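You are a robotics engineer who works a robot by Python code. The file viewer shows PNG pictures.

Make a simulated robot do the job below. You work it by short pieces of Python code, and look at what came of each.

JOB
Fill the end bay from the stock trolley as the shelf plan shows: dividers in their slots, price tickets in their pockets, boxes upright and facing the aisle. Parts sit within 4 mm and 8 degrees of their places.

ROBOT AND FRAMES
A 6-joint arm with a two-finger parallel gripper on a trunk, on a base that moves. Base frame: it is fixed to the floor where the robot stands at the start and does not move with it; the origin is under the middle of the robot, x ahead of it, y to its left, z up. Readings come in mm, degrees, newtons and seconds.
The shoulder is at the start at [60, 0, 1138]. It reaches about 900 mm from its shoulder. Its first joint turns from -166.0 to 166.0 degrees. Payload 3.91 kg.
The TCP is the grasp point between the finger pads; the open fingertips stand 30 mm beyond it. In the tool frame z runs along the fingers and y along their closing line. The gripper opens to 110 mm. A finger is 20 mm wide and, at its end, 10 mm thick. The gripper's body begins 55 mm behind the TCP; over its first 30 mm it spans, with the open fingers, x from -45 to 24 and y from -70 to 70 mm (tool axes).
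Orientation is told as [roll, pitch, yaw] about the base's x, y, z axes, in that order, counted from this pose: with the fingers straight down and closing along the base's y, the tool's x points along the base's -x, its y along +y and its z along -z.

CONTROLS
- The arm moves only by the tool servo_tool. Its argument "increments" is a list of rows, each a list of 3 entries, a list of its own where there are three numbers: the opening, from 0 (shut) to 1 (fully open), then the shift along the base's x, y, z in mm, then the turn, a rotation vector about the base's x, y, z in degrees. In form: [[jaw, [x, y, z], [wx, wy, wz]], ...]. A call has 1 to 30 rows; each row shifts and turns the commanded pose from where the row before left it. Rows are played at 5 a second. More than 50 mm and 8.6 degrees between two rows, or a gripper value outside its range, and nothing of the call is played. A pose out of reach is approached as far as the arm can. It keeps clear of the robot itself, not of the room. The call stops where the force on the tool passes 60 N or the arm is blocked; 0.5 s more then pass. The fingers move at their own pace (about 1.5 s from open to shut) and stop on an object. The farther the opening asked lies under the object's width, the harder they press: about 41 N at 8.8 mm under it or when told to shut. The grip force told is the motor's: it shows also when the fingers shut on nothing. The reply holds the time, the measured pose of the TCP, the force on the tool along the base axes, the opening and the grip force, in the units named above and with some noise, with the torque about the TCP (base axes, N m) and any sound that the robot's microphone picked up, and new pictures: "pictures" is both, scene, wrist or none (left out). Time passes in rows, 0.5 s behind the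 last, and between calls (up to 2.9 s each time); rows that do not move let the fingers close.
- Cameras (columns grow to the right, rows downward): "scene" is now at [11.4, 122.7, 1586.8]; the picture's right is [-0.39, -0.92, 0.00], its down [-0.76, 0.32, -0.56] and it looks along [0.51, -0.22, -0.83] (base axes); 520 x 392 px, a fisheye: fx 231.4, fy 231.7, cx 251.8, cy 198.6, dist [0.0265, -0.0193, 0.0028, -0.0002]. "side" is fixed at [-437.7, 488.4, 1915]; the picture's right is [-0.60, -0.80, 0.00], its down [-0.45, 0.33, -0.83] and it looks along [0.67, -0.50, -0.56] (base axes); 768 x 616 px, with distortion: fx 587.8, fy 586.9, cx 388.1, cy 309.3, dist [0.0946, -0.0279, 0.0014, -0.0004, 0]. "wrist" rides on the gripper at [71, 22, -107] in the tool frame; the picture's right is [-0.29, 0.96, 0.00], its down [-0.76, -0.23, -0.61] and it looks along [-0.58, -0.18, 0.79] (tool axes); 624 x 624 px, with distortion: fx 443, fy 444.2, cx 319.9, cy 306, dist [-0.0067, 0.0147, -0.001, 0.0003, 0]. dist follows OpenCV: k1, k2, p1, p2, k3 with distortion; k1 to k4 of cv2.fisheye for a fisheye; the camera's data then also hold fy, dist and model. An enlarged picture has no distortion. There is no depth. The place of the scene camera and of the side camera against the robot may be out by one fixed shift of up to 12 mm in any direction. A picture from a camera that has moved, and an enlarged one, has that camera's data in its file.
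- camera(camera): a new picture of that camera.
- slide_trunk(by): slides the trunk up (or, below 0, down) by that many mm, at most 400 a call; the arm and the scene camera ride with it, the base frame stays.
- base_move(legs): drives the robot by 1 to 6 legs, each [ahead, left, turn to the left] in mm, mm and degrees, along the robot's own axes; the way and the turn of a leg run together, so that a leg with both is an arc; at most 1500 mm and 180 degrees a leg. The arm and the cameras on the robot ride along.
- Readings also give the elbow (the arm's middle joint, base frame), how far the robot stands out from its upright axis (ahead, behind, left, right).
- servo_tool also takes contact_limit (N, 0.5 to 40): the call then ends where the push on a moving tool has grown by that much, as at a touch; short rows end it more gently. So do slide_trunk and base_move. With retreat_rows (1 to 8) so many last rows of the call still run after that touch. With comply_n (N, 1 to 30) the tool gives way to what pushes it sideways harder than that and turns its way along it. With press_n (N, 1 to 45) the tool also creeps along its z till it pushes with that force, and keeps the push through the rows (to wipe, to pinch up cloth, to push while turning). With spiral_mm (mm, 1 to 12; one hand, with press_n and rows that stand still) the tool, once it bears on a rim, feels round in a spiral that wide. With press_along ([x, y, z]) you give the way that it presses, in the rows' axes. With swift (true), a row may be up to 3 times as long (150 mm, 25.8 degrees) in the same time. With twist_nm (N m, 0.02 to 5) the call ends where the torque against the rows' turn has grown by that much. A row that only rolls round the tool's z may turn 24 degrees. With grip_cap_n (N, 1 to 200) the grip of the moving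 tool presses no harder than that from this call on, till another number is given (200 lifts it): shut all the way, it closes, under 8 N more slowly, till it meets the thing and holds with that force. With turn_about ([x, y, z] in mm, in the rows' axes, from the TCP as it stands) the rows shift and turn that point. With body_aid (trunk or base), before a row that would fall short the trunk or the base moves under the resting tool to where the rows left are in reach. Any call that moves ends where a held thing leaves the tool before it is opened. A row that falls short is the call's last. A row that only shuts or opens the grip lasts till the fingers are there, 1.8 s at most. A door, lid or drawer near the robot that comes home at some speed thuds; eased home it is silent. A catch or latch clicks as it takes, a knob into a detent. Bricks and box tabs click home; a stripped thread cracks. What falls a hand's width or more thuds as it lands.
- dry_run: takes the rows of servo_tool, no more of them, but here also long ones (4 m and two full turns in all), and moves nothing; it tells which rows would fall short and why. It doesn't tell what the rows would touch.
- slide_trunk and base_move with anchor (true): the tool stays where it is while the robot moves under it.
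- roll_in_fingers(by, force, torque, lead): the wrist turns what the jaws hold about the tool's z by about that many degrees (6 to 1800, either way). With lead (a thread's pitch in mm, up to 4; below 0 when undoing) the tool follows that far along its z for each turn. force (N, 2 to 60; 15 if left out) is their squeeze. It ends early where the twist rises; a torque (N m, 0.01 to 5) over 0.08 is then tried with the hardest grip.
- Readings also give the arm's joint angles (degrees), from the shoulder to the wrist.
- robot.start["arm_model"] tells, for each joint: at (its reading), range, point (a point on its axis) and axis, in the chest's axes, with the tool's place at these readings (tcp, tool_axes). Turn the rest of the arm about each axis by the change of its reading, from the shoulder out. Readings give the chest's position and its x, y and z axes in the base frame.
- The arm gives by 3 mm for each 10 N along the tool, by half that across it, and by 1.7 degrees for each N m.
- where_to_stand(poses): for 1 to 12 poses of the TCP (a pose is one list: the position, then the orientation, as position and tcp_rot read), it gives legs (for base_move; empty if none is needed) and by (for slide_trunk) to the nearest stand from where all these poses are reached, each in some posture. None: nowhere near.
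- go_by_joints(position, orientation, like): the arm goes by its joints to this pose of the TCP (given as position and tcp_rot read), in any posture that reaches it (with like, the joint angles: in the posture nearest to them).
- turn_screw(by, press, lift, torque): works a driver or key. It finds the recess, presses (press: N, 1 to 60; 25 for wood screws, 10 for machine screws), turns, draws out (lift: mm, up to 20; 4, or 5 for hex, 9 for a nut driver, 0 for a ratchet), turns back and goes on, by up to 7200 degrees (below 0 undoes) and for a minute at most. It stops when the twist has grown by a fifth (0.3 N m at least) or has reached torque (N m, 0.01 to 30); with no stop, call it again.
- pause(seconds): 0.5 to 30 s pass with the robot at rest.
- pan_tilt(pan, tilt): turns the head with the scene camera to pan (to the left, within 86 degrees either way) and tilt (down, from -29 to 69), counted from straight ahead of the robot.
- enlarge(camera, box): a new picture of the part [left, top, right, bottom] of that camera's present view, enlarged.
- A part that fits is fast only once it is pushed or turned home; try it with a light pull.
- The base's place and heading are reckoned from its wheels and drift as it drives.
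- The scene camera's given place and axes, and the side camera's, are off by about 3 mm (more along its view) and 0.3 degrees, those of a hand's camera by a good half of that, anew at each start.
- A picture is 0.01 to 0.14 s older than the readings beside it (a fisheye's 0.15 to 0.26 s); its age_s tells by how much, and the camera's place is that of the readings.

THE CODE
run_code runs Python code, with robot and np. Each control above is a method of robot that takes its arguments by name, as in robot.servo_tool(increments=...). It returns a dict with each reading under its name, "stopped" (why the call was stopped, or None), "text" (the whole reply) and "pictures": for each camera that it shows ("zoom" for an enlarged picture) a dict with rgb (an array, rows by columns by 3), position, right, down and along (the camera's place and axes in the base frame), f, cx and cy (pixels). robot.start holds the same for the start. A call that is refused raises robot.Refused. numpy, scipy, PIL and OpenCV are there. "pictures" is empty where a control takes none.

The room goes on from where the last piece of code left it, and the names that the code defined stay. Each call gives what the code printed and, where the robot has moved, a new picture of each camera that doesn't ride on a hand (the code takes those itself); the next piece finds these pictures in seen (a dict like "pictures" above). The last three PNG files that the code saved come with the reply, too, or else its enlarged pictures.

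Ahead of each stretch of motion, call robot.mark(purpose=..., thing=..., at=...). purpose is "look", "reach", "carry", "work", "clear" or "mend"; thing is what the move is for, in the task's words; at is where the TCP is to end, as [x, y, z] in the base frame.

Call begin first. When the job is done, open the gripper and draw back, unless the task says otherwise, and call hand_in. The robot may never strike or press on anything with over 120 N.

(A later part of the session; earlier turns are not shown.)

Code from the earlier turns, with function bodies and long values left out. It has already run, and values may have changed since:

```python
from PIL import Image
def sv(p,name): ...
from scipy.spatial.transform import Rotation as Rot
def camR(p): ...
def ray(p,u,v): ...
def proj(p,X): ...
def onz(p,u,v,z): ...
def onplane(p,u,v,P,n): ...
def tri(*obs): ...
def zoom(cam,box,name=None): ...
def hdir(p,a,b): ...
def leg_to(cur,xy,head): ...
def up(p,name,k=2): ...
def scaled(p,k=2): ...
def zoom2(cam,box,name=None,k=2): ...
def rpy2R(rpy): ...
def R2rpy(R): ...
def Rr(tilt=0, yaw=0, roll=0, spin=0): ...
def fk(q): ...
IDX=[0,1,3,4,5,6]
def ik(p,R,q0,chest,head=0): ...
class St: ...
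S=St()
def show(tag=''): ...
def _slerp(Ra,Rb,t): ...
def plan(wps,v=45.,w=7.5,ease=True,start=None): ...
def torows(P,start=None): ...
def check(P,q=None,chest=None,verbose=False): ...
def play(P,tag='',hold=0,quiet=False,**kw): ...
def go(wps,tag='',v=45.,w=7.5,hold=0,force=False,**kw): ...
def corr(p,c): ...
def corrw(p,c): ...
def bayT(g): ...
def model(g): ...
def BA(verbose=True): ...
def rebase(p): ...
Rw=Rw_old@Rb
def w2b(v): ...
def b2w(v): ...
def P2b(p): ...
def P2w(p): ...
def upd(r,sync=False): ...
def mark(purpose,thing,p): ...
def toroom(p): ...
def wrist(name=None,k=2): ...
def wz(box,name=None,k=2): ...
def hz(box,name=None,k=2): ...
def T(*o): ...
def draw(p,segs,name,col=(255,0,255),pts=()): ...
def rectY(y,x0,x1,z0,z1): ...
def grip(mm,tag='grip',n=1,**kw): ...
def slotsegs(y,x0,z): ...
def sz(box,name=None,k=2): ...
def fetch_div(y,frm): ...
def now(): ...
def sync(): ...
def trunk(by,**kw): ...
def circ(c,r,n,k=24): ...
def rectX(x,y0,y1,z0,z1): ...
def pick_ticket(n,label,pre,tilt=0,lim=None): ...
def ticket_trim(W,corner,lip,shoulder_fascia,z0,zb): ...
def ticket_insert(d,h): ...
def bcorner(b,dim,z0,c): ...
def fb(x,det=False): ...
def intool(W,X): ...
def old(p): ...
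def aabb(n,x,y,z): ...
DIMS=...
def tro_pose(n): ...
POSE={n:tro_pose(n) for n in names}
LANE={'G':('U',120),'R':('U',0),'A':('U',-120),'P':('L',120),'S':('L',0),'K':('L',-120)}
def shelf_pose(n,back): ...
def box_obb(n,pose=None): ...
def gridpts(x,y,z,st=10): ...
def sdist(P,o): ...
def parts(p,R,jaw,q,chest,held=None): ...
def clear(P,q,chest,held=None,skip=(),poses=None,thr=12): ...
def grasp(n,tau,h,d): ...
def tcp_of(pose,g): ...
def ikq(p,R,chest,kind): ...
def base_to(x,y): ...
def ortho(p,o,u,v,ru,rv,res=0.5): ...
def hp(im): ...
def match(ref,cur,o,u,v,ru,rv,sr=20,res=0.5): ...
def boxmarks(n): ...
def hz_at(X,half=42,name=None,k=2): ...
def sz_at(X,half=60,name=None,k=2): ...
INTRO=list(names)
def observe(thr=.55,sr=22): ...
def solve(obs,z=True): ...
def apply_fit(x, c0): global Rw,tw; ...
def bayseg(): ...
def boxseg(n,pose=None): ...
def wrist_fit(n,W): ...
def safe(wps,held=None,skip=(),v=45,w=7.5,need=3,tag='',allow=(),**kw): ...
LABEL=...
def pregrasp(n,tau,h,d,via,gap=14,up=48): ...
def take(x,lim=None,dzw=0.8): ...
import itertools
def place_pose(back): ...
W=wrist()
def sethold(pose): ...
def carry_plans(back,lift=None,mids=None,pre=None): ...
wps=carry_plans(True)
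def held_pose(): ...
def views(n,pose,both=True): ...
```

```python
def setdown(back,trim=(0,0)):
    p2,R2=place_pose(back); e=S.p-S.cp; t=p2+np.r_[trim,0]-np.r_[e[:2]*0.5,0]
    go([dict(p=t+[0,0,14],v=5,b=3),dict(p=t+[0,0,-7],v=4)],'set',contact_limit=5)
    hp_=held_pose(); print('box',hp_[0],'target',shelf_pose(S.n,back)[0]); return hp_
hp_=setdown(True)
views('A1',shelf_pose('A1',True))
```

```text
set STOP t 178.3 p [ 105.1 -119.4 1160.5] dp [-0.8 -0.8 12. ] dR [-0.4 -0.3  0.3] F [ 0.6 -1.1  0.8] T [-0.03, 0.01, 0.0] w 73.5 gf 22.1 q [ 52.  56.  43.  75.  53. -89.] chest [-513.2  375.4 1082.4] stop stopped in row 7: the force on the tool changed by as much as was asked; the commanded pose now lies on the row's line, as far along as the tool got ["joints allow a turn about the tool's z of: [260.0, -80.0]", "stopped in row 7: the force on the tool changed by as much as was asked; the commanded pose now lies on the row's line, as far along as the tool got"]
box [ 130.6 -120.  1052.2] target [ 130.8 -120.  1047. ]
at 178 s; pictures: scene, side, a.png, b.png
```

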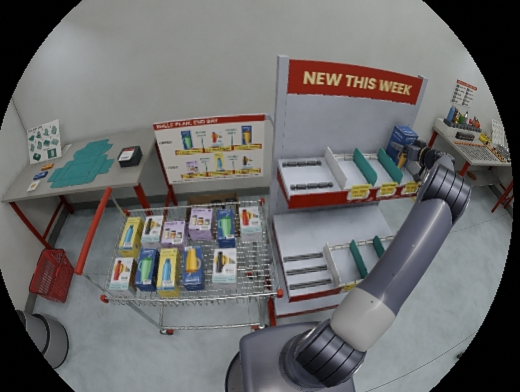

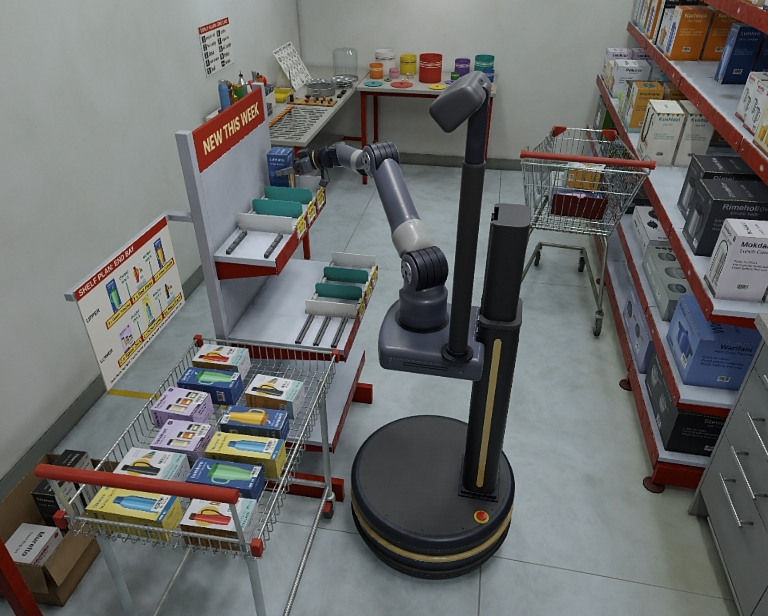

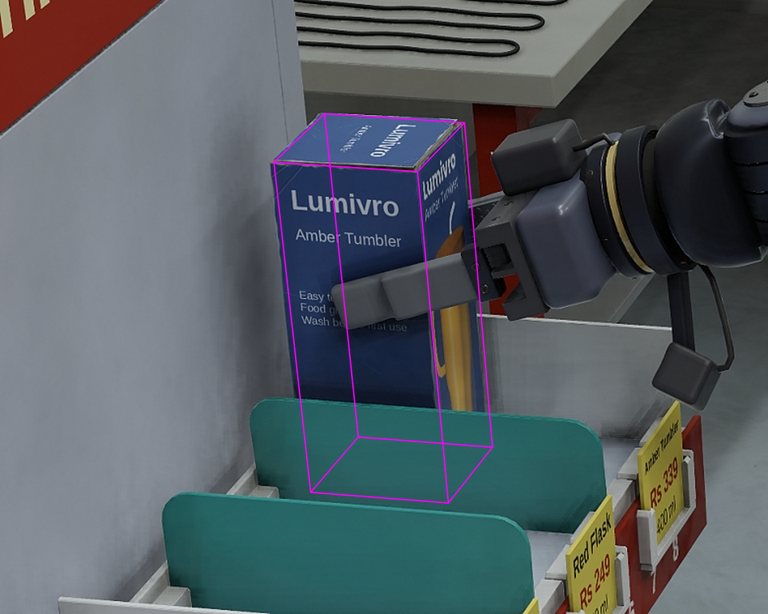

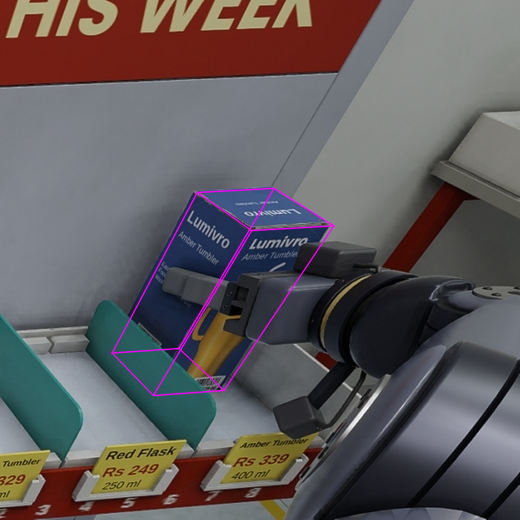

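```python
def release(back):
    n=S.n; POSE[n]=shelf_pose(n,back); S.back=back
    mark('clear',LABEL[n[0]],S.p+[-85,0,25])
    grip(min(110,S.w+12),'open'); S.held=None
def retreat_wps(): return [dict(p=S.cp+[-42,0,10],v=20,b=10),dict(p=S.cp+([-135,10,45] if S.back else [-95,10,25]),b=45)]
def pregrasp2(n,tau,h,d,gap=16,up=48,mids=None,start=None,side=(0,0,0),run=True,tms=(20,45),spin=None):
    g=grasp(n,tau,h,d); p,R=tcp_of(POSE[n],g); jaw=min(110,DIMS[n[0]][0]+gap); out=[]
    start=retreat_wps() if start is None else start
    end=[dict(p=p-R[:,2]*(up+d+50)+side,R=R,jaw=jaw,b=35),dict(p=p-R[:,2]*(up+d)+np.array(side)*.6,v=25)]
    upper=S.cp[2]>1050
    if mids is None: mids=[[dict(p=[xm,ym,zm],R=Rr(tm),b=110)] for xm,ym,zm,tm in itertools.product((-130,-200),(260,370,470),(1060,1160) if upper else (950,1000),tms)]
    for m_ in mids:
        wps=start+m_+end; P=plan(wps); q=S.q; Q=[]; ok=True
        for a,b,j in P:
            q,e,m=ik(a,b,q,S.chest,S.head); Q.append(q)
            if e>.5 or m<4: ok=False;break
        if not ok: continue
        Q=np.array(Q); st=np.abs(np.diff(Q,axis=0)).max(); out.append((len(P)+st*.7+0.01*np.abs(np.diff(Q,axis=0)).sum(),st,wps))
    out.sort(key=lambda t:t[0]); lastc=None
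    for sc,st,wps in out[:30]:
        P=plan(wps); c,Q=clear(P,S.q,S.chest,None,[],thr=20)
        bad={k:v for k,v in c['near'].items() if (3<v[1]<len(P)-2 and v[0]<14) or v[0]<2}
        lastc=c
        if not bad and st<22: break
    else: raise Exception('no plan %d %s'%(len(out),lastc))
    print('chosen',[w['p'] for w in wps[len(start):-2]],c)
    if not run: return
    S.n=n; S.g=g; mark('reach',LABEL[n[0]],p); play(P,'pre')
    S.W=wrist(); return wrist_fit(n,S.W)
def take(x,lim=None,dz=None):
    n=S.n; p0,R0_=POSE[n]; c=p0+R0_[:,2]*DIMS[n[0]][1]/2
    Rz=Rot.from_euler('z',x[3],degrees=True).as_matrix(); off=np.array([x[0],x[1],np.clip(x[2]*.8,-5,-1) if dz is None else dz])
    pose=(c+Rz@(p0-c)+off,Rz@R0_); p,R=tcp_of(pose,S.g); e=(S.p-S.cp)*[0,.7,0]
    kw={} if lim is None else dict(contact_limit=lim)
    go([dict(p=p-e-R[:,2]*(S.g[0][0]+35.25+38),R=R,v=12 if lim is None else 5,b=0),dict(p=p-e,v=18 if lim is None else 5)],'down',**kw)
    if S.r['stopped'] or np.linalg.norm(S.F)>4: raise Exception('touched on the way down')
    grip(0,grip_cap_n=24)
    assert abs(S.w-DIMS[n[0]][0])<6
    sethold(pose); INTRO.remove(n)
release(True)
x=pregrasp2('K1',72,105,10)
def wview():
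    draw(S.W,sum([boxseg(n) for n in INTRO],[]),'c.png'); Image.open('c.png').resize((624,624)).save('c.png')
wview(); views('A1',POSE['A1'])
```

```text
open t 178.8 p [ 103.7 -118.6 1160.4] dp [-1.4  0.8 -0.1] dR [ 0.6  0.4 -0. ] F [-0.1  0.3 -0.3] T [-0.0, 0.01, 0.02] w 85.5 gf 0.0 q [ 52.  56.  43.  74.  53. -88.] chest [-513.3  375.5 1082.4] stop None ['mean force: [0.11, -0.25, 0.0]', "joints allow a turn about the tool's z of: [260.0, -80.0]"]
chosen [[-130, 260, 1160]] {'n': 26, 'err': np.float64(0.0), 'marg': [102, 49, 43, 87, 47, 76], 'j6': 53, 'step': 12, 'near': {('fing', 'A1'): (6.4, 1), ('fing', 'K1'): (15.7, 25)}}
pre t 185.3 p [  2.4 579.4 796.6] dp [-1.  -1.4 -1. ] dR [-0.1  0.4 -0.5] F [-0.2  0.8  0.2] T [0.03, 0.03, 0.0] w 103.0 gf 0.1 q [-22.  69.  64.   9.  64.  21.] chest [-512.9  377.2 1080.3] stop None ["joints allow a turn about the tool's z of: [150.0, -190.0]"]
wrist fit [0.34, -0.53, -2.5, 0.02] 11 rms 0.06
at 185 s; pictures: scene, side, c.png, a.png, b.png
```

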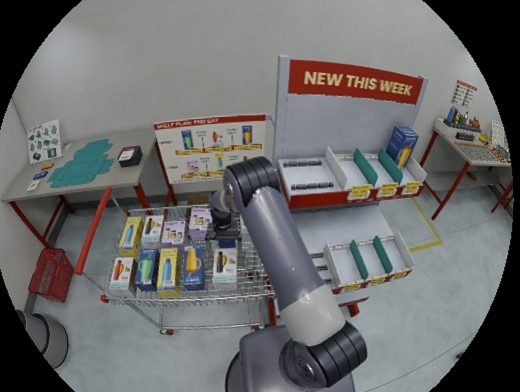

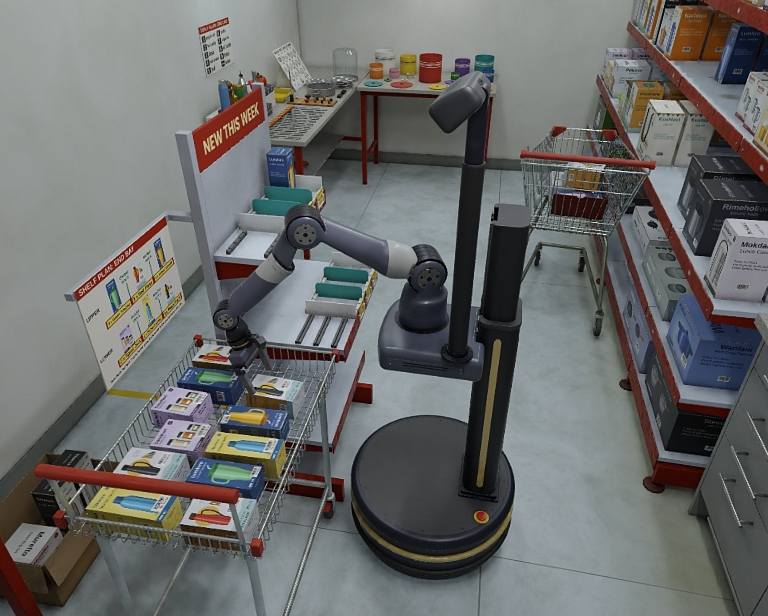

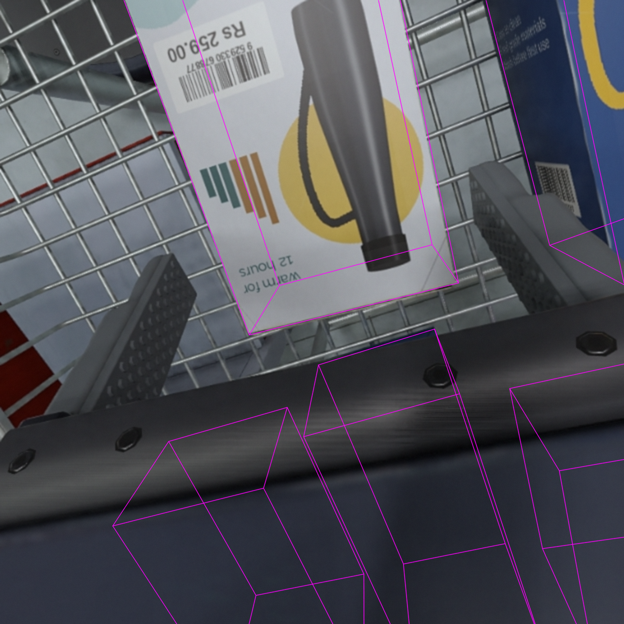

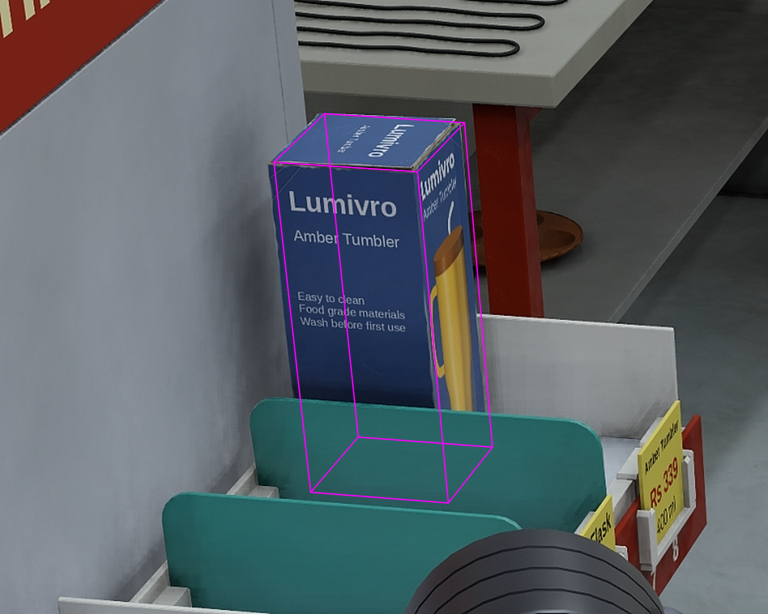

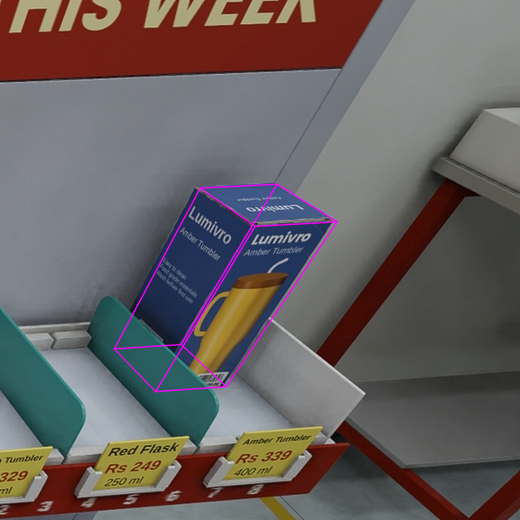

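```python
take(x)
def carry(back,**kw):
    wps=carry_plans(back,**kw); mark('carry',LABEL[S.n[0]],place_pose(back)[0]); r=play(plan(wps),'carry')
    if r['stopped']: raise Exception('stopped')
    assert abs(S.w-DIMS[S.n[0]][0])<6
carry(True)
hp_=setdown(True)
views('K1',shelf_pose('K1',True))
```

```text
down t 186.6 p [-14.7 582.5 740.3] dp [-0.5  0.  -0.1] dR [-0.1  0.4 -0.7] F [0.3 0.1 0. ] T [-0.06, -0.01, 0.01] w 103.0 gf 0.1 q [-23.  74.  64.  10.  58.  20.] chest [-512.9  377.2 1080.3] stop None ["joints allow a turn about the tool's z of: [150.0, -190.0]"]
grip t 187.8 p [-15.1 582.8 740.7] dp [-0.9  0.3  0.3] dR [-0.2  0.5 -0.2] F [-0.4  0.7  0.1] T [0.13, 0.2, -0.05] w 87.8 gf 25.2 q [-23.  74.  64.   9.  58.  20.] chest [-512.9  377.2 1080.3] stop None ['mean force: [0.3, 0.28, 0.3]', "joints allow a turn about the tool's z of: [150.0, -190.0]"]
in hand [90.5  0.  57.2]
chosen [-180, 260, 1000] {'n': 28, 'err': np.float64(0.0), 'marg': [81, 44, 10, 67, 43, 130], 'j6': 4, 'step': 17, 'near': {('box', 'tfloor'): (5.5, 0), ('box', 'Ldiv-180'): (13.5, 25), ('box', 'Ldiv-60'): (12.5, 24), ('box', 'LteethB'): (8.7, 27)}}
carry t 194.7 p [ -98.  -120.3  862.7] dp [ 0.6 -0.3 -0. ] dR [ 0.2  0.1 -0.2] F [-0.7 -0.1 -1.8] T [0.01, 0.04, 0.0] w 87.8 gf 24.0 q [ 71.  73.  70. -87. -65.  40.] chest [-513.1  374.  1080.3] stop None ["joints allow a turn about the tool's z of: [130.0, -210.0]"]
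set STOP t 196.5 p [ -95.8 -121.   845. ] dp [ 1.1 -1.2 11.3] dR [ 0.1  0.3 -0.2] F [-0.4  0.4 -0.4] T [-0.08, 0.07, 0.02] w 87.8 gf 24.9 q [ 71.  76.  68. -86. -65.  38.] chest [-513.2  374.1 1080.3] stop stopped in row 6: the force on the tool changed by as much as was asked; the commanded pose now lies on the row's line, as far along as the tool got ["joints allow a turn about the tool's z of: [130.0, -210.0]", "stopped in row 6: the force on the tool changed by as much as was asked; the commanded pose now lies on the row's line, as far along as the tool got"]
box [ -69.9 -120.9  741.1] target [ -70.2 -120.   737. ]
at 196 s; pictures: scene, side, a.png, b.png
```

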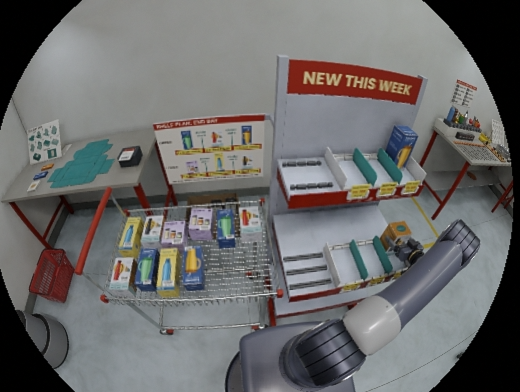

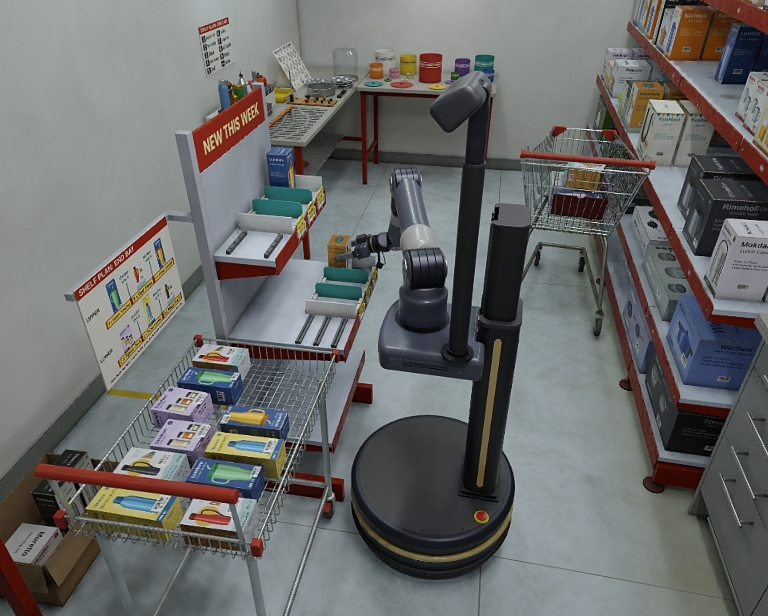

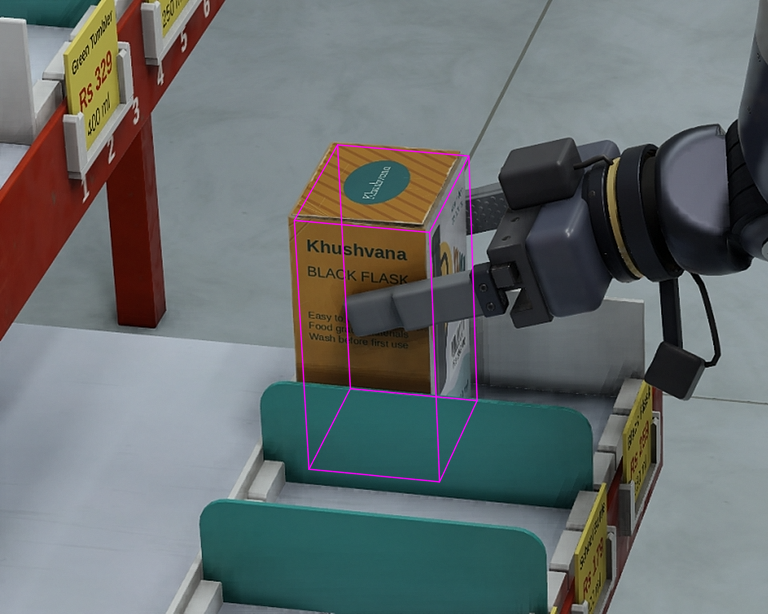

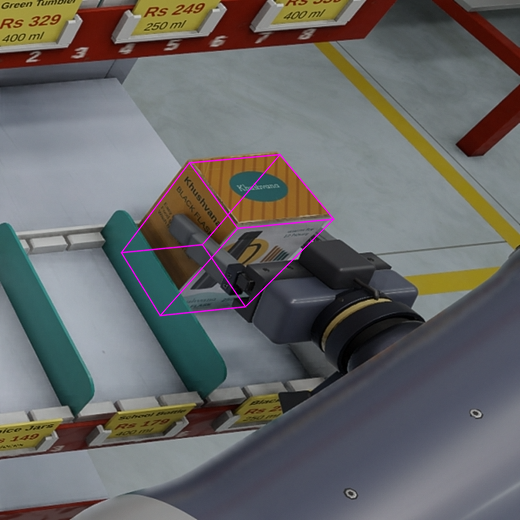

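```python
release(True)
mids=[[dict(p=[xm,ym,zm],R=Rr(tm),b=110),dict(p=[-90,y2,960],R=Rr(t2,spin=-70),b=70)] for xm,ym,zm,tm,y2,t2 in itertools.product((-130,-180),(260,370),(950,1000),(30,55),(520,600),(0,10))]
x=pregrasp2('A2',80,100,10,mids=mids,gap=15)
wview()
```

```text
open t 197.1 p [ -98.4 -120.5  845.5] dp [-2.5  0.6  0.5] dR [ 0.  -0.   0.1] F [ 0.4  0.1 -0.7] T [-0.0, 0.01, 0.02] w 100.0 gf 0.0 q [ 71.  76.  68. -86. -65.  38.] chest [-513.2  374.1 1080.4] stop None ['mean force: [-0.34, 0.13, -0.16]', "joints allow a turn about the tool's z of: [130.0, -210.0]"]
chosen [[-180, 260, 950], [-90, 600, 960]] {'n': 40, 'err': np.float64(0.0), 'marg': [80, 43, 7, 68, 44, 44], 'j6': 4, 'step': 18, 'near': {('fing', 'K1'): (5.2, 0), ('fing', 'A2'): (17.5, 39)}}
pre t 203.6 p [-148.5  357.6  839.8] dp [ -88.4 -353.3   40.2] dR [ 57.2  25.  -96.2] F [ 0.1 -0.6  1. ] T [0.04, 0.01, 0.01] w 86.3 gf 0.2 q [ 30.  53. 123. -92. -45. -13.] chest [-513.2  376.2 1080.5] stop None ["joints allow a turn about the tool's z of: [180.0, -160.0]"]
too few 0
at 204 s; pictures: scene, side, c.png
```

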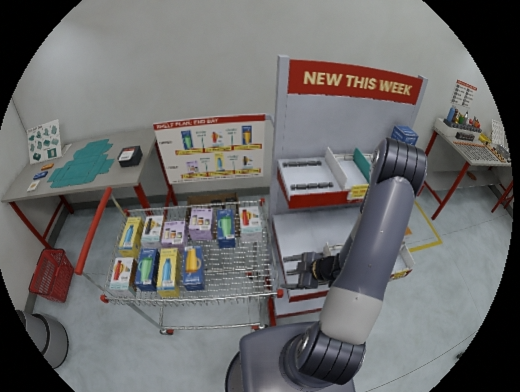

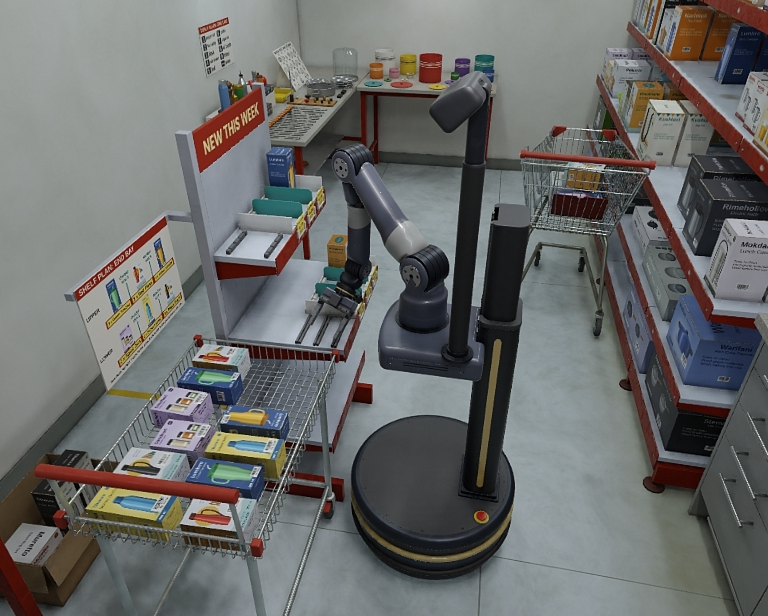

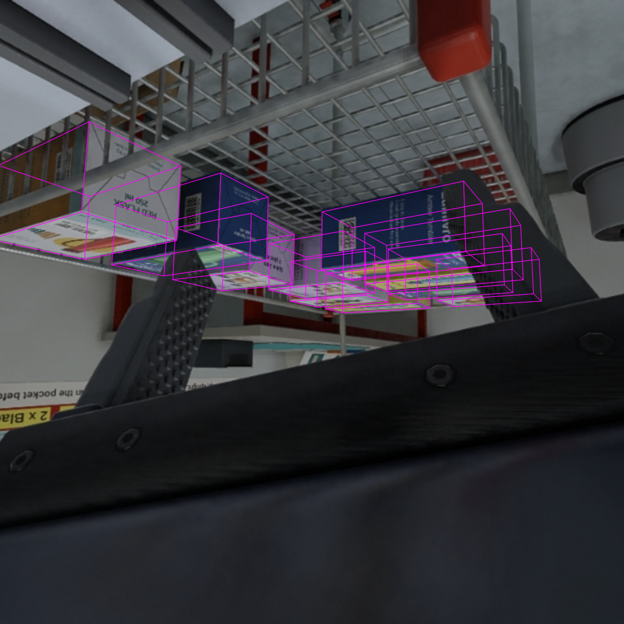

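```python
print(S.r['text']); print(S.R.round(2), S.p-205*S.R[:,2])
print(clear([(S.p,S.R,S.jaw)],S.q,S.chest,thr=60)[0])
a=sz([290,225,400,355],'a.png',1); b=hz([300,205,420,300],'b.png',1)
```

```text
clock: 203.6
position: [886.2, -264.8, 839.8]
tcp_rot: [-17.2, -42.2, 126.9]
contact_force: [0.5, -0.4, 1.0]
ft_torque: [0.02, 0.04, 0.01]
grip_width: 86.3
gripper_force: 0.2
joint angles: [30.2, 53.4, 0.0, 123.1, -92.2, -45.0, -13.1]
elbow: [925.8, -404.5, 1319.3]
joints allow a turn about the tool's z of: [180.0, -160.0]
trunk travel left (down, up): [-521.0, 69.0]
robot x, y, heading: [614.5, -509.6, 43.9]
stands out: [427.0, 296.0, 296.0, 296.0]
chest position: [615.2, -509.5, 1080.5]
chest axes: [[0.7223, 0.6916, -0.0006], [-0.6916, 0.7223, 0.0], [0.0004, 0.0004, 1.0]]
head pan, tilt: [-4.9, 44.9]
[[-0.1 -0.9  0.4]
 [-0.7  0.3  0.6]
 [-0.7 -0.2 -0.7]] [-227.1  235.9  984.9]
{'n': 1, 'err': np.float64(0.0), 'marg': [134, 65, 29, 72, 70, 159], 'j6': 45, 'step': 0, 'near': {('fing', 'rimF'): (44.2, 0), ('fing', 'rimR'): (44.3, 0), ('fing', 'corner'): (40.2, 0)}}
at 204 s; pictures: a.png, b.png
```

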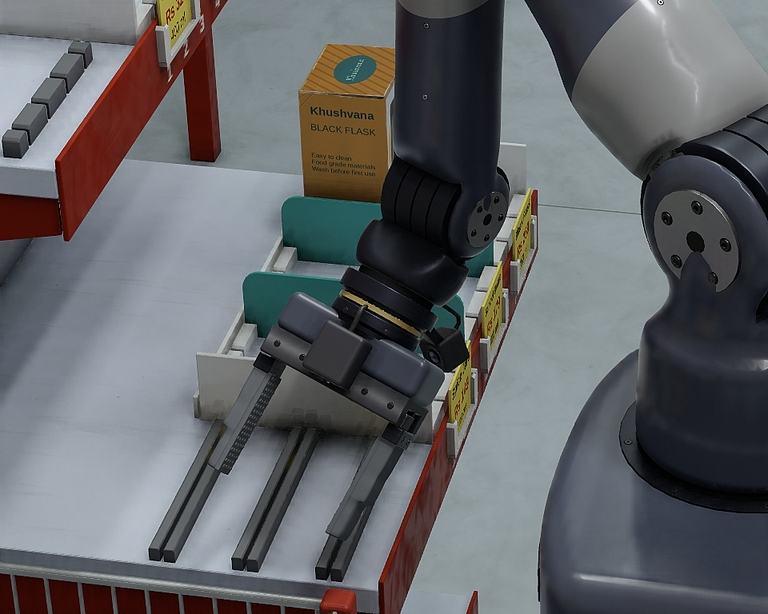

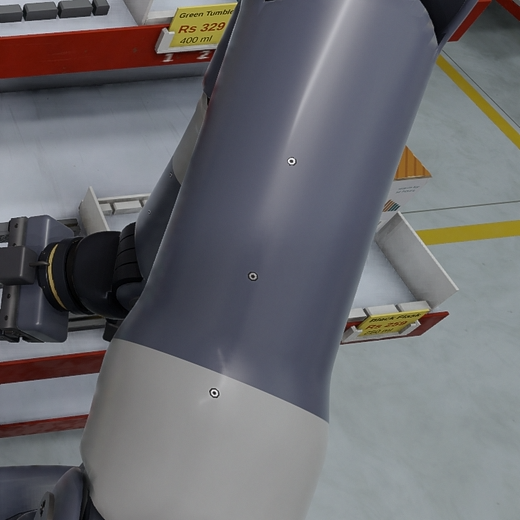

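```python
S.cp=S.p.copy(); S.cR=S.R.copy()
def dry(P):
    k=max(1,int(np.ceil(len(P)/30))); Pk=P[k-1::k]+([P[-1]] if (len(P)%k) else [])
    Pk=Pk if len(Pk)<=30 else P[k::k+1]+[P[-1]]
    return robot.dry_run(increments=torows(Pk))['text']
def play(P,tag='',hold=0,quiet=False,**kw):
    P=list(P)+[P[-1]]*hold
    for i in range(0,len(P),30):
        part=P[i:i+30]; r=robot.servo_tool(increments=torows(part),**kw); upd(r); S.jaw=part[-1][2]
        S.cp,S.cR=part[-1][0].copy(),part[-1][1].copy()
        if r['stopped']:
            show(tag+' STOP'); S.cp=S.p.copy(); S.cR=S.R.copy(); return r
        if np.linalg.norm(S.p-S.cp)>14 or np.degrees(Rot.from_matrix(S.R@S.cR.T).magnitude())>5:
            show(tag+' SHORT'); S.cp=S.p.copy(); S.cR=S.R.copy(); raise Exception('fell short')
    if not quiet: show(tag)
    return r
def show(tag=''):
    extra=[l[:150] for l in S.r['text'].split('\n') if l.split(':')[0] not in ('clock','position','tcp_rot','contact_force','ft_torque','grip_width','gripper_force','joint angles','elbow','trunk travel left (down, up)','robot x, y, heading','stands out','chest position','chest axes','head pan, tilt','mean force') and not l.startswith('joints allow') and 'changed by as much' not in l]
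    print(tag,'t',S.r['clock'],'p',S.p,'dp',S.p-S.cp,'dR',round(float(np.degrees(Rot.from_matrix(S.R@S.cR.T).magnitude())),1),'F',S.F,'w',S.w,'gf',S.gf,'q',S.q[IDX].round().astype(int),extra or '')
g=grasp('A2',80,100,10); p,R=tcp_of(POSE['A2'],g); pp=p-R[:,2]*130
q1,e,m=ik(pp,R,[-40,55,0,75,0,50,-140],S.chest,S.head); print(q1,e,m)
def jpath(q0,q1,n=20):
    Rc=Rot.from_euler('z',S.head,degrees=True).as_matrix(); out=[]
    for t in np.linspace(0,1,n+1):
        q=q0+(q1-q0)*t; a,b,_=fk(q); out.append((Rc@a+S.chest,Rc@b,S.jaw,q))
    return out
for a,b,j,q in jpath(S.q,q1,10):
    print(a,q[IDX].round(),clear([(a,b,j)],q,S.chest,thr=45)[0]['near'])
```

```text
[ -45.4   51.3    0.    83.9  -11.    37.9 -129.4] 2.1450150214724415e-13 42.57594786016119
[-148.8  358.5  839.5] [ 30.  53. 123. -92. -45. -13.] {('fing', 'rimF'): (44.0, 0), ('fing', 'rimR'): (44.1, 0), ('fing', 'corner'): (40.0, 0)}
[-108.8  355.6  824.6] [ 23.  53. 119. -84. -37. -25.] {('fing', 'Lshelf'): (40.7, 0), ('fing', 'rimF'): (39.2, 0), ('fing', 'rimR'): (27.6, 0), ('fing', 'corner'): (28.8, 0)}
[-70.  361.2 817.1] [ 15.  53. 115. -76. -28. -36.] {('fing', 'Lshelf'): (27.5, 0), ('fing', 'rimR'): (18.1, 0)}
[-35.  376.4 815.6] [  8.  53. 111. -68. -20. -48.] {('fing', 'Lshelf'): (25.8, 0), ('fing', 'rimR'): (13.2, 0), ('body', 'bracket'): (15.0, 0)}
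[ -6.3 401.7 818.6] [ -0.  53. 107. -60. -12. -60.] {('fing', 'Lshelf'): (35.0, 0), ('fing', 'rimR'): (10.9, 0), ('body', 'bracket'): (29.5, 0), ('ring', 'bracket'): (33.4, 0)}
[ 13.6 436.7 824.5] [ -8.  52. 104. -52.  -4. -71.] {('fing', 'rimR'): (21.7, 0), ('cam', 'Ufascia'): (34.2, 0), ('cam', 'bracket'): (1.7, 0), ('ring', 'bracket'): (43.3, 0)}
[ 23.  480.6 832. ] [-15.  52. 100. -43.   5. -83.] {('cam', 'Ufascia'): (39.0, 0), ('cam', 'bracket'): (19.2, 0)}
[ 20.  532.1 840.3] [-23.  52.  96. -35.  13. -95.] {}
[  3.6 589.2 849.2] [ -30.   52.   92.  -27.   21. -106.] {}
[-27.2 649.6 859. ] [ -38.   51.   88.  -19.   30. -118.] {}
[-72.7 710.5 870.5] [ -45.   51.   84.  -11.   38. -129.] {}
at 204 s; pictures: none, as the robot has not moved
```

```python
qa=np.array([2,44,0,116,-70,-42,-40.]); a,b,j,_=jpath(qa,qa,1)[0]; print(a,b.round(2))
P1_=plan([dict(p=a,R=b)]); print(clear(P1_,S.q,S.chest,thr=40)[0]); print(dry(P1_))
for aa,bb,j,q in jpath(qa,q1,8):
    print(aa,q[IDX].round(),clear([(aa,bb,j)],q,S.chest,thr=45)[0]['near'])
```

```text
[-32.4 480.1 910.2] [[ 0.5 -0.7  0.5]
 [-0.8 -0.1  0.6]
 [-0.3 -0.7 -0.6]]
{'n': 7, 'err': np.float64(0.0), 'marg': [136, 66, 29, 74, 70, 132], 'j6': 42, 'step': 5, 'near': {}}
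every row is in reach
[-32.4 480.1 910.2] [  2.  44. 116. -70. -42. -40.] {}
[ -4.1 492.4 898.5] [ -4.  45. 112. -63. -32. -51.] {('cam', 'Ufascia'): (35.6, 0), ('cam', 'bracket'): (16.5, 0)}
[ 16.7 509.8 890. ] [-10.  46. 108. -55. -22. -62.] {('cam', 'Ufascia'): (28.7, 0), ('cam', 'bracket'): (13.7, 0)}
[ 28.6 532.3 883.6] [-16.  47. 104. -48. -12. -74.] {('cam', 'bracket'): (41.7, 0)}
[ 30.4 560.2 878.4] [-22.  48. 100. -40.  -2. -85.] {}
[ 21.6 592.8 874.2] [-28.  49.  96. -33.   8. -96.] {}
[  1.5 629.7 871. ] [ -34.   49.   92.  -26.   18. -107.] {}
[-30.  669.4 869.4] [ -39.   50.   88.  -18.   28. -118.] {}
[-72.7 710.5 870.5] [ -45.   51.   84.  -11.   38. -129.] {}
at 204 s; pictures: scene, side
```

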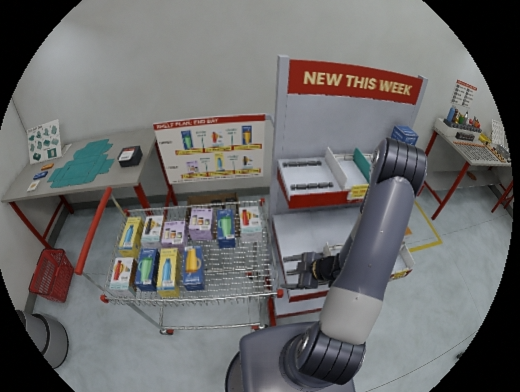

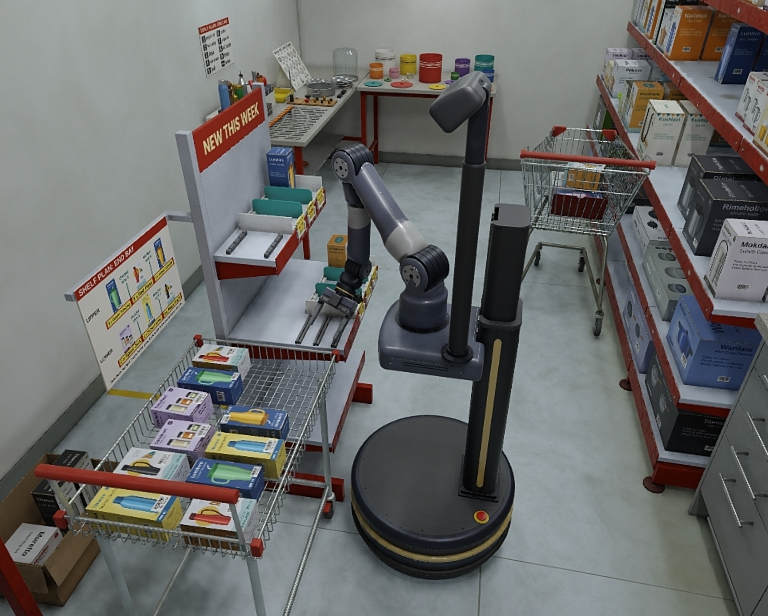

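```python
qa=np.array([-14,45,0,115,-62,-36,-55.]); a,b,j,_=jpath(qa,qa,1)[0]; print(a)
P1_=plan([dict(p=a,R=b)]); c=clear(P1_,S.q,S.chest,thr=30)[0]; print(c); t=dry(P1_); print(t)
near=[clear([(aa,bb,j)],q,S.chest,thr=45)[0]['near'] for aa,bb,j,q in jpath(qa,q1,10)]; print(near)
assert not c['near'] and not any(near) and t.startswith('every row')
mark('reach',LABEL['A'],p)
play(P1_,'left')
def byjoints(p,R,like):
    r=robot.go_by_joints(position=P2b(p).tolist(),orientation=R2rpy(Rw@R).tolist(),like=[float(v) for v in like]); upd(r); S.cp=np.array(p,float); S.cR=R.copy(); show('joints'); return r
byjoints(pp,R,q1)
S.n='A2'; S.g=g
safe([dict(p=p-R[:,2]*58,R=R,v=25)],tag='pre')
S.W=wrist(); x=wrist_fit('A2',S.W); wview()
```

```text
[-54.6 574.1 896.8]
{'n': 10, 'err': np.float64(0.0), 'marg': [136, 65, 28, 74, 70, 117], 'j6': 36, 'step': 6, 'near': {}}
every row is in reach
[{}, {}, {}, {}, {}, {}, {}, {}, {}, {}, {}]
left t 206.6 p [-56.3 576.  897.7] dp [-1.7  1.8  0.9] dR 0.4 F [ 0.6 -0.1 -0.7] w 86.3 gf 0.0 q [-14  45 115 -62 -36 -55] 
joints t 209.0 p [-72.7 711.1 870.3] dp [-0.   0.6 -0.2] dR 0.2 F [-0.4 -0.4 -0.2] w 86.3 gf 0.1 q [ -45   51   84  -11   38 -129] 
pre plan {'n': 4, 'err': np.float64(0.0), 'marg': [119, 57, 68, 151, 78, 43], 'j6': 31, 'step': 3, 'near': {}}
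pre t 210.7 p [-58.  710.9 799. ] dp [ 2.1 -0.  -0.6] dR 0.1 F [-0.3 -0.   0.3] w 86.3 gf 0.0 q [ -44   61   80  -13   32 -128] 
wrist fit [0.73, -0.07, -3.85, -0.25] 14 rms 0.11
at 211 s; pictures: scene, side, c.png
```

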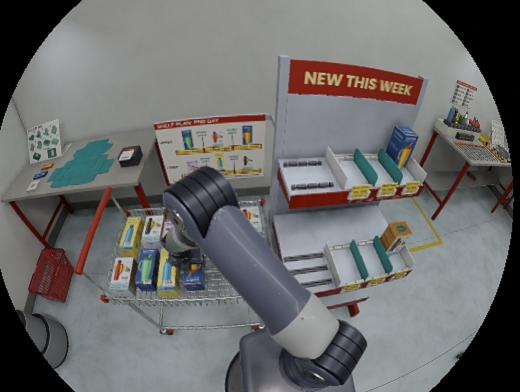

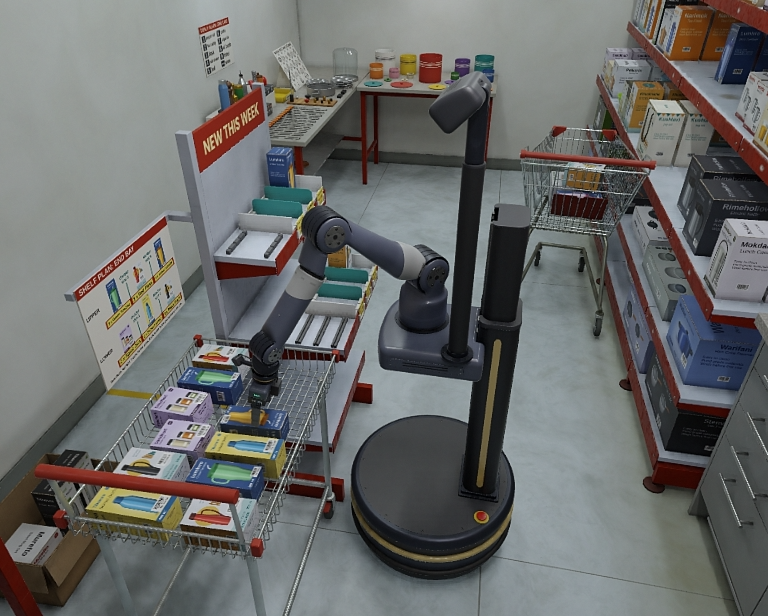

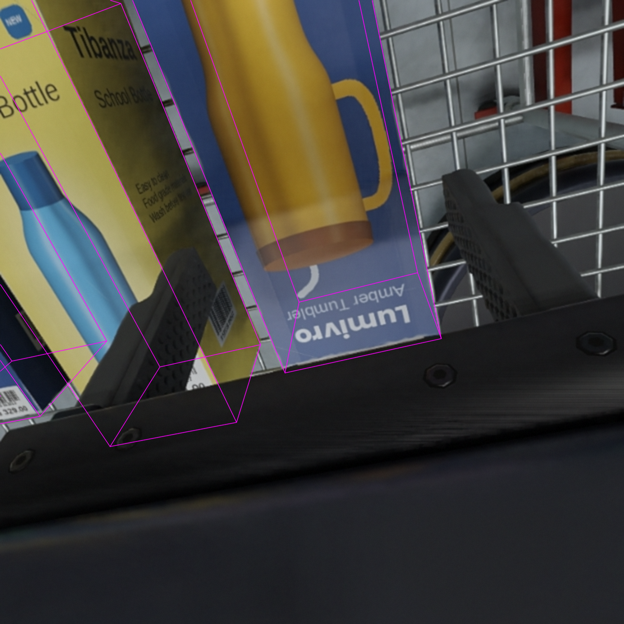

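```python
def kin(P,q=None,chest=None):
    q=S.q if q is None else q; chest=S.chest if chest is None else chest; Q=[]
    for a,b,j in P:
        q,e,m=ik(a,b,q,chest,S.head); Q.append(q)
        if e>.5 or m<6 or q[5]<16 or q[3]>140: return None
    Q=np.array(Q); st=np.abs(np.diff(Q,axis=0)).max()
    return (len(P)+st*.7+0.01*np.abs(np.diff(Q,axis=0)).sum(),st) if st<22 else None
def choose(cands,held,skip,bad):
    out=[]
    for wps in cands:
        k=kin(plan(wps))
        if k: out.append((k[0],wps))
    out.sort(key=lambda t:t[0]); lastc=None
    for sc,wps in out[:40]:
        P=plan(wps); c,Q=clear(P,S.q,S.chest,held,skip,thr=20); lastc=c
        if any(bad(k,d,i,len(P)) for k,(d,i) in c['near'].items()): continue
        t=dry(P)
        if not t.startswith('every row'): lastc=t; continue
        print('chosen',[np.round(w['p']).tolist() for w in wps],c); return wps
    raise Exception('no plan %d %s'%(len(out),lastc))
def carry_plans(back,lift=None,mids=None):
    n=S.n; p2,R2=place_pose(back); up=LANE[n[0]][0]=='U'
    lift=lift if lift is not None else [dict(p=S.cp+[0,0,30],v=18,b=5),dict(p=S.cp+[-10,0,115],b=45)]
    if mids is None: mids=[[dict(p=[xm,ym,zm],R=Rr(tm),b=110)] for xm,ym,zm,tm in itertools.product((-150,-220) if up else (-90,-150),np.array([.25,.45,.65])*(S.cp[1]-p2[1])+p2[1],(1100,1200) if up else (950,1020),(10,30,55))]
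    cands=[]
    for xe in ((-175,-130) if back else (-105,-70,-35)):
        end=[dict(p=p2+[xe,8,92],R=R2,b=50),dict(p=p2+[-2,0,58],v=35,b=18),dict(p=p2+[-2,0,24],v=15)] if back else [dict(p=p2+[xe,8,92],R=R2,b=40),dict(p=p2+[-3,0,58],v=30,b=8),dict(p=p2+[-3,0,26],v=15)]
        cands+=[lift+m+end for m in mids]
    lane=[LANE[n[0]][0]+'div%d'%(LANE[n[0]][1]+s) for s in (60,-60)]
    def bad(k,d,i,N):
        if d<2.5: return True
        if k[1] in lane: return d<min(14,(114-DIMS[n[0]][0])/2-3) and i<N-4
        if k[1][0]==n[0] and len(k[1])==2 and i>N-9: return d<5
        return 4<i<N-4 and d<14
    return choose(cands,S.held,[n],bad)
def pregrasp2(n,tau,h,d,gap=16,up=48,mids=None,start=None,side=(0,0,0),run=True,tms=(0,20,45)):
    g=grasp(n,tau,h,d); p,R=tcp_of(POSE[n],g); jaw=min(110,DIMS[n[0]][0]+gap)
    start=retreat_wps() if start is None else start
    end=[dict(p=p-R[:,2]*(up+d+50)+side,R=R,jaw=jaw,b=35),dict(p=p-R[:,2]*(up+d)+np.array(side)*.4,v=25)]
    upper=S.cp[2]>1050
    if mids is None: mids=[[dict(p=[xm,ym,zm],R=Rr(tm),b=110)] for xm,ym,zm,tm in itertools.product((-110,-180),np.array([.25,.45,.65])*(p[1]-S.cp[1])+S.cp[1],(1060,1160) if upper else (950,1020),tms)]
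    wps=choose([start+m+end for m in mids],None,[],lambda k,d,i,N:(3<i<N-2 and d<14) or d<2)
    if not run: return
    S.n=n; S.g=g; mark('reach',LABEL[n[0]],p); play(plan(wps),'pre')
    S.W=wrist(); return wrist_fit(n,S.W)
take(x)
mids=[[dict(p=[-70,y1,z1],R=Rr(0,spin=-80),b=80),dict(p=[xm,ym,zm],R=Rr(tm),b=110)] for y1,z1,xm,ym,zm,tm in itertools.product((600,),(960,1020),(-150,-220),(200,320),(1120,1200),(20,45))]
carry(False,mids=mids)
views('A2',held_pose())
```

```text
down t 212.1 p [-49.2 711.4 741. ] dp [0.1 0.2 1.6] dR 0.1 F [0.3 0.4 0.2] w 86.3 gf 0.1 q [ -43   69   76  -14   28 -128] 
grip t 213.3 p [-49.6 711.4 741. ] dp [-0.2  0.1  1.6] dR 0.1 F [-1.7  0.4  1.8] w 73.5 gf 24.1 q [ -43   69   76  -14   28 -128] 
in hand [94.   0.  43.9]
chosen [[-49.0, 711.0, 769.0], [-59.0, 711.0, 854.0], [-70, 600, 1020], [-150, 200, 1200], [-8.0, -112.0, 1239.0], [24.0, -120.0, 1205.0], [24.0, -120.0, 1173.0]] {'n': 40, 'err': np.float64(0.0), 'marg': [102, 49, 48, 75, 48, 43], 'j6': 28, 'step': 10, 'near': {('box', 'tfloor'): (4.1, 0), ('box', 'P2'): (17.3, 0), ('box', 'Udiv-60'): (17.4, 34), ('box', 'A1'): (9.1, 39), ('box', 'Uticket'): (15.9, 39), ('box', 'UteethF'): (13.1, 39)}}
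carry t 223.5 p [  21.6 -122.2 1174.5] dp [-2.7 -2.2  1.2] dR 0.2 F [-0.1 -1.2 -1.8] w 73.1 gf 23.9 q [  60   49   59   88   60 -105]
at 224 s; pictures: scene, side, a.png, b.png
```

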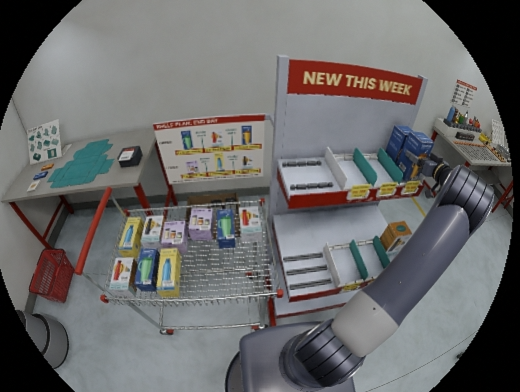

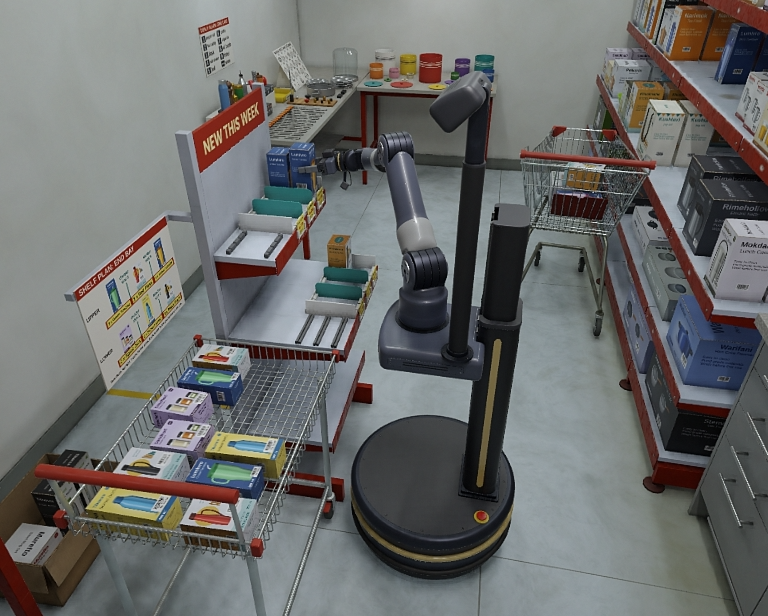

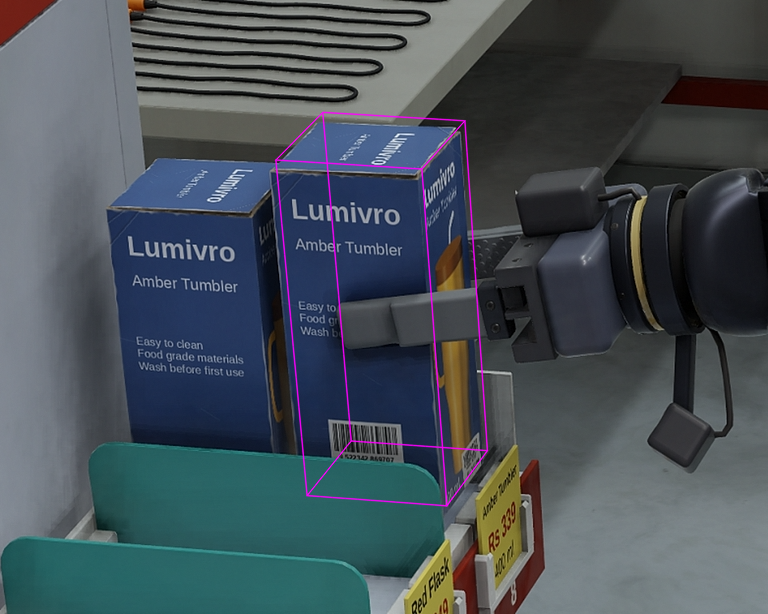

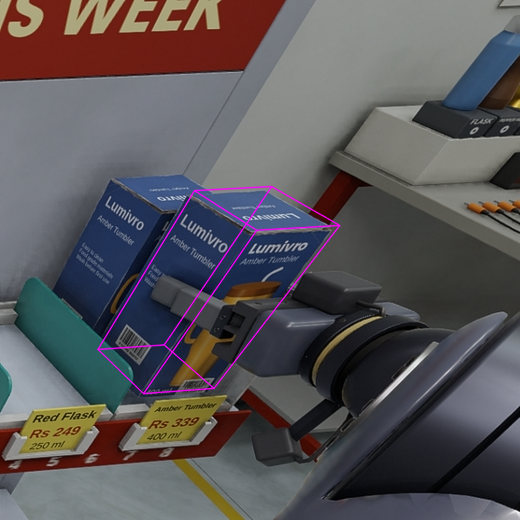

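```python
C=[T((S.sv,*a),(S.hv,*b)) for a,b in (((272,171),(191,191)),((416,179),(242,231)),((460,127),(335,228)),((320,122),(270,189)))]
for c in C: print(c)
top=np.mean([c[0] for c in C],0); print('top',top,'by readings',held_pose()[0]+[0,0,166])
hp_=setdown(False,(-1.5,-0.5))
views('A2',shelf_pose('A2',False))
```

```text
(array([  86.5,  -86.9, 1236.3]), [1.7, 1.7])
(array([  12.1,  -73.1, 1240.4]), [0.3, 0.3])
(array([  16.5, -160.3, 1236.1]), [0.1, 0.1])
(array([  87.1, -162.6, 1234.6]), [1.0, 1.0])
top [  50.6 -120.7 1236.8] by readings [  48.2 -122.2 1240.2]
set STOP t 225.6 p [  25.9 -119.4 1150.7] dp [-1.3 -0.  10.4] dR 0.1 F [ 0.  -0.8 -1. ] w 73.1 gf 23.4 q [  59   50   60   91   59 -108] 
box [  52.6 -119.4 1050.4] target [  54.2 -120.  1047. ]
at 226 s; pictures: scene, side, a.png, b.png
```

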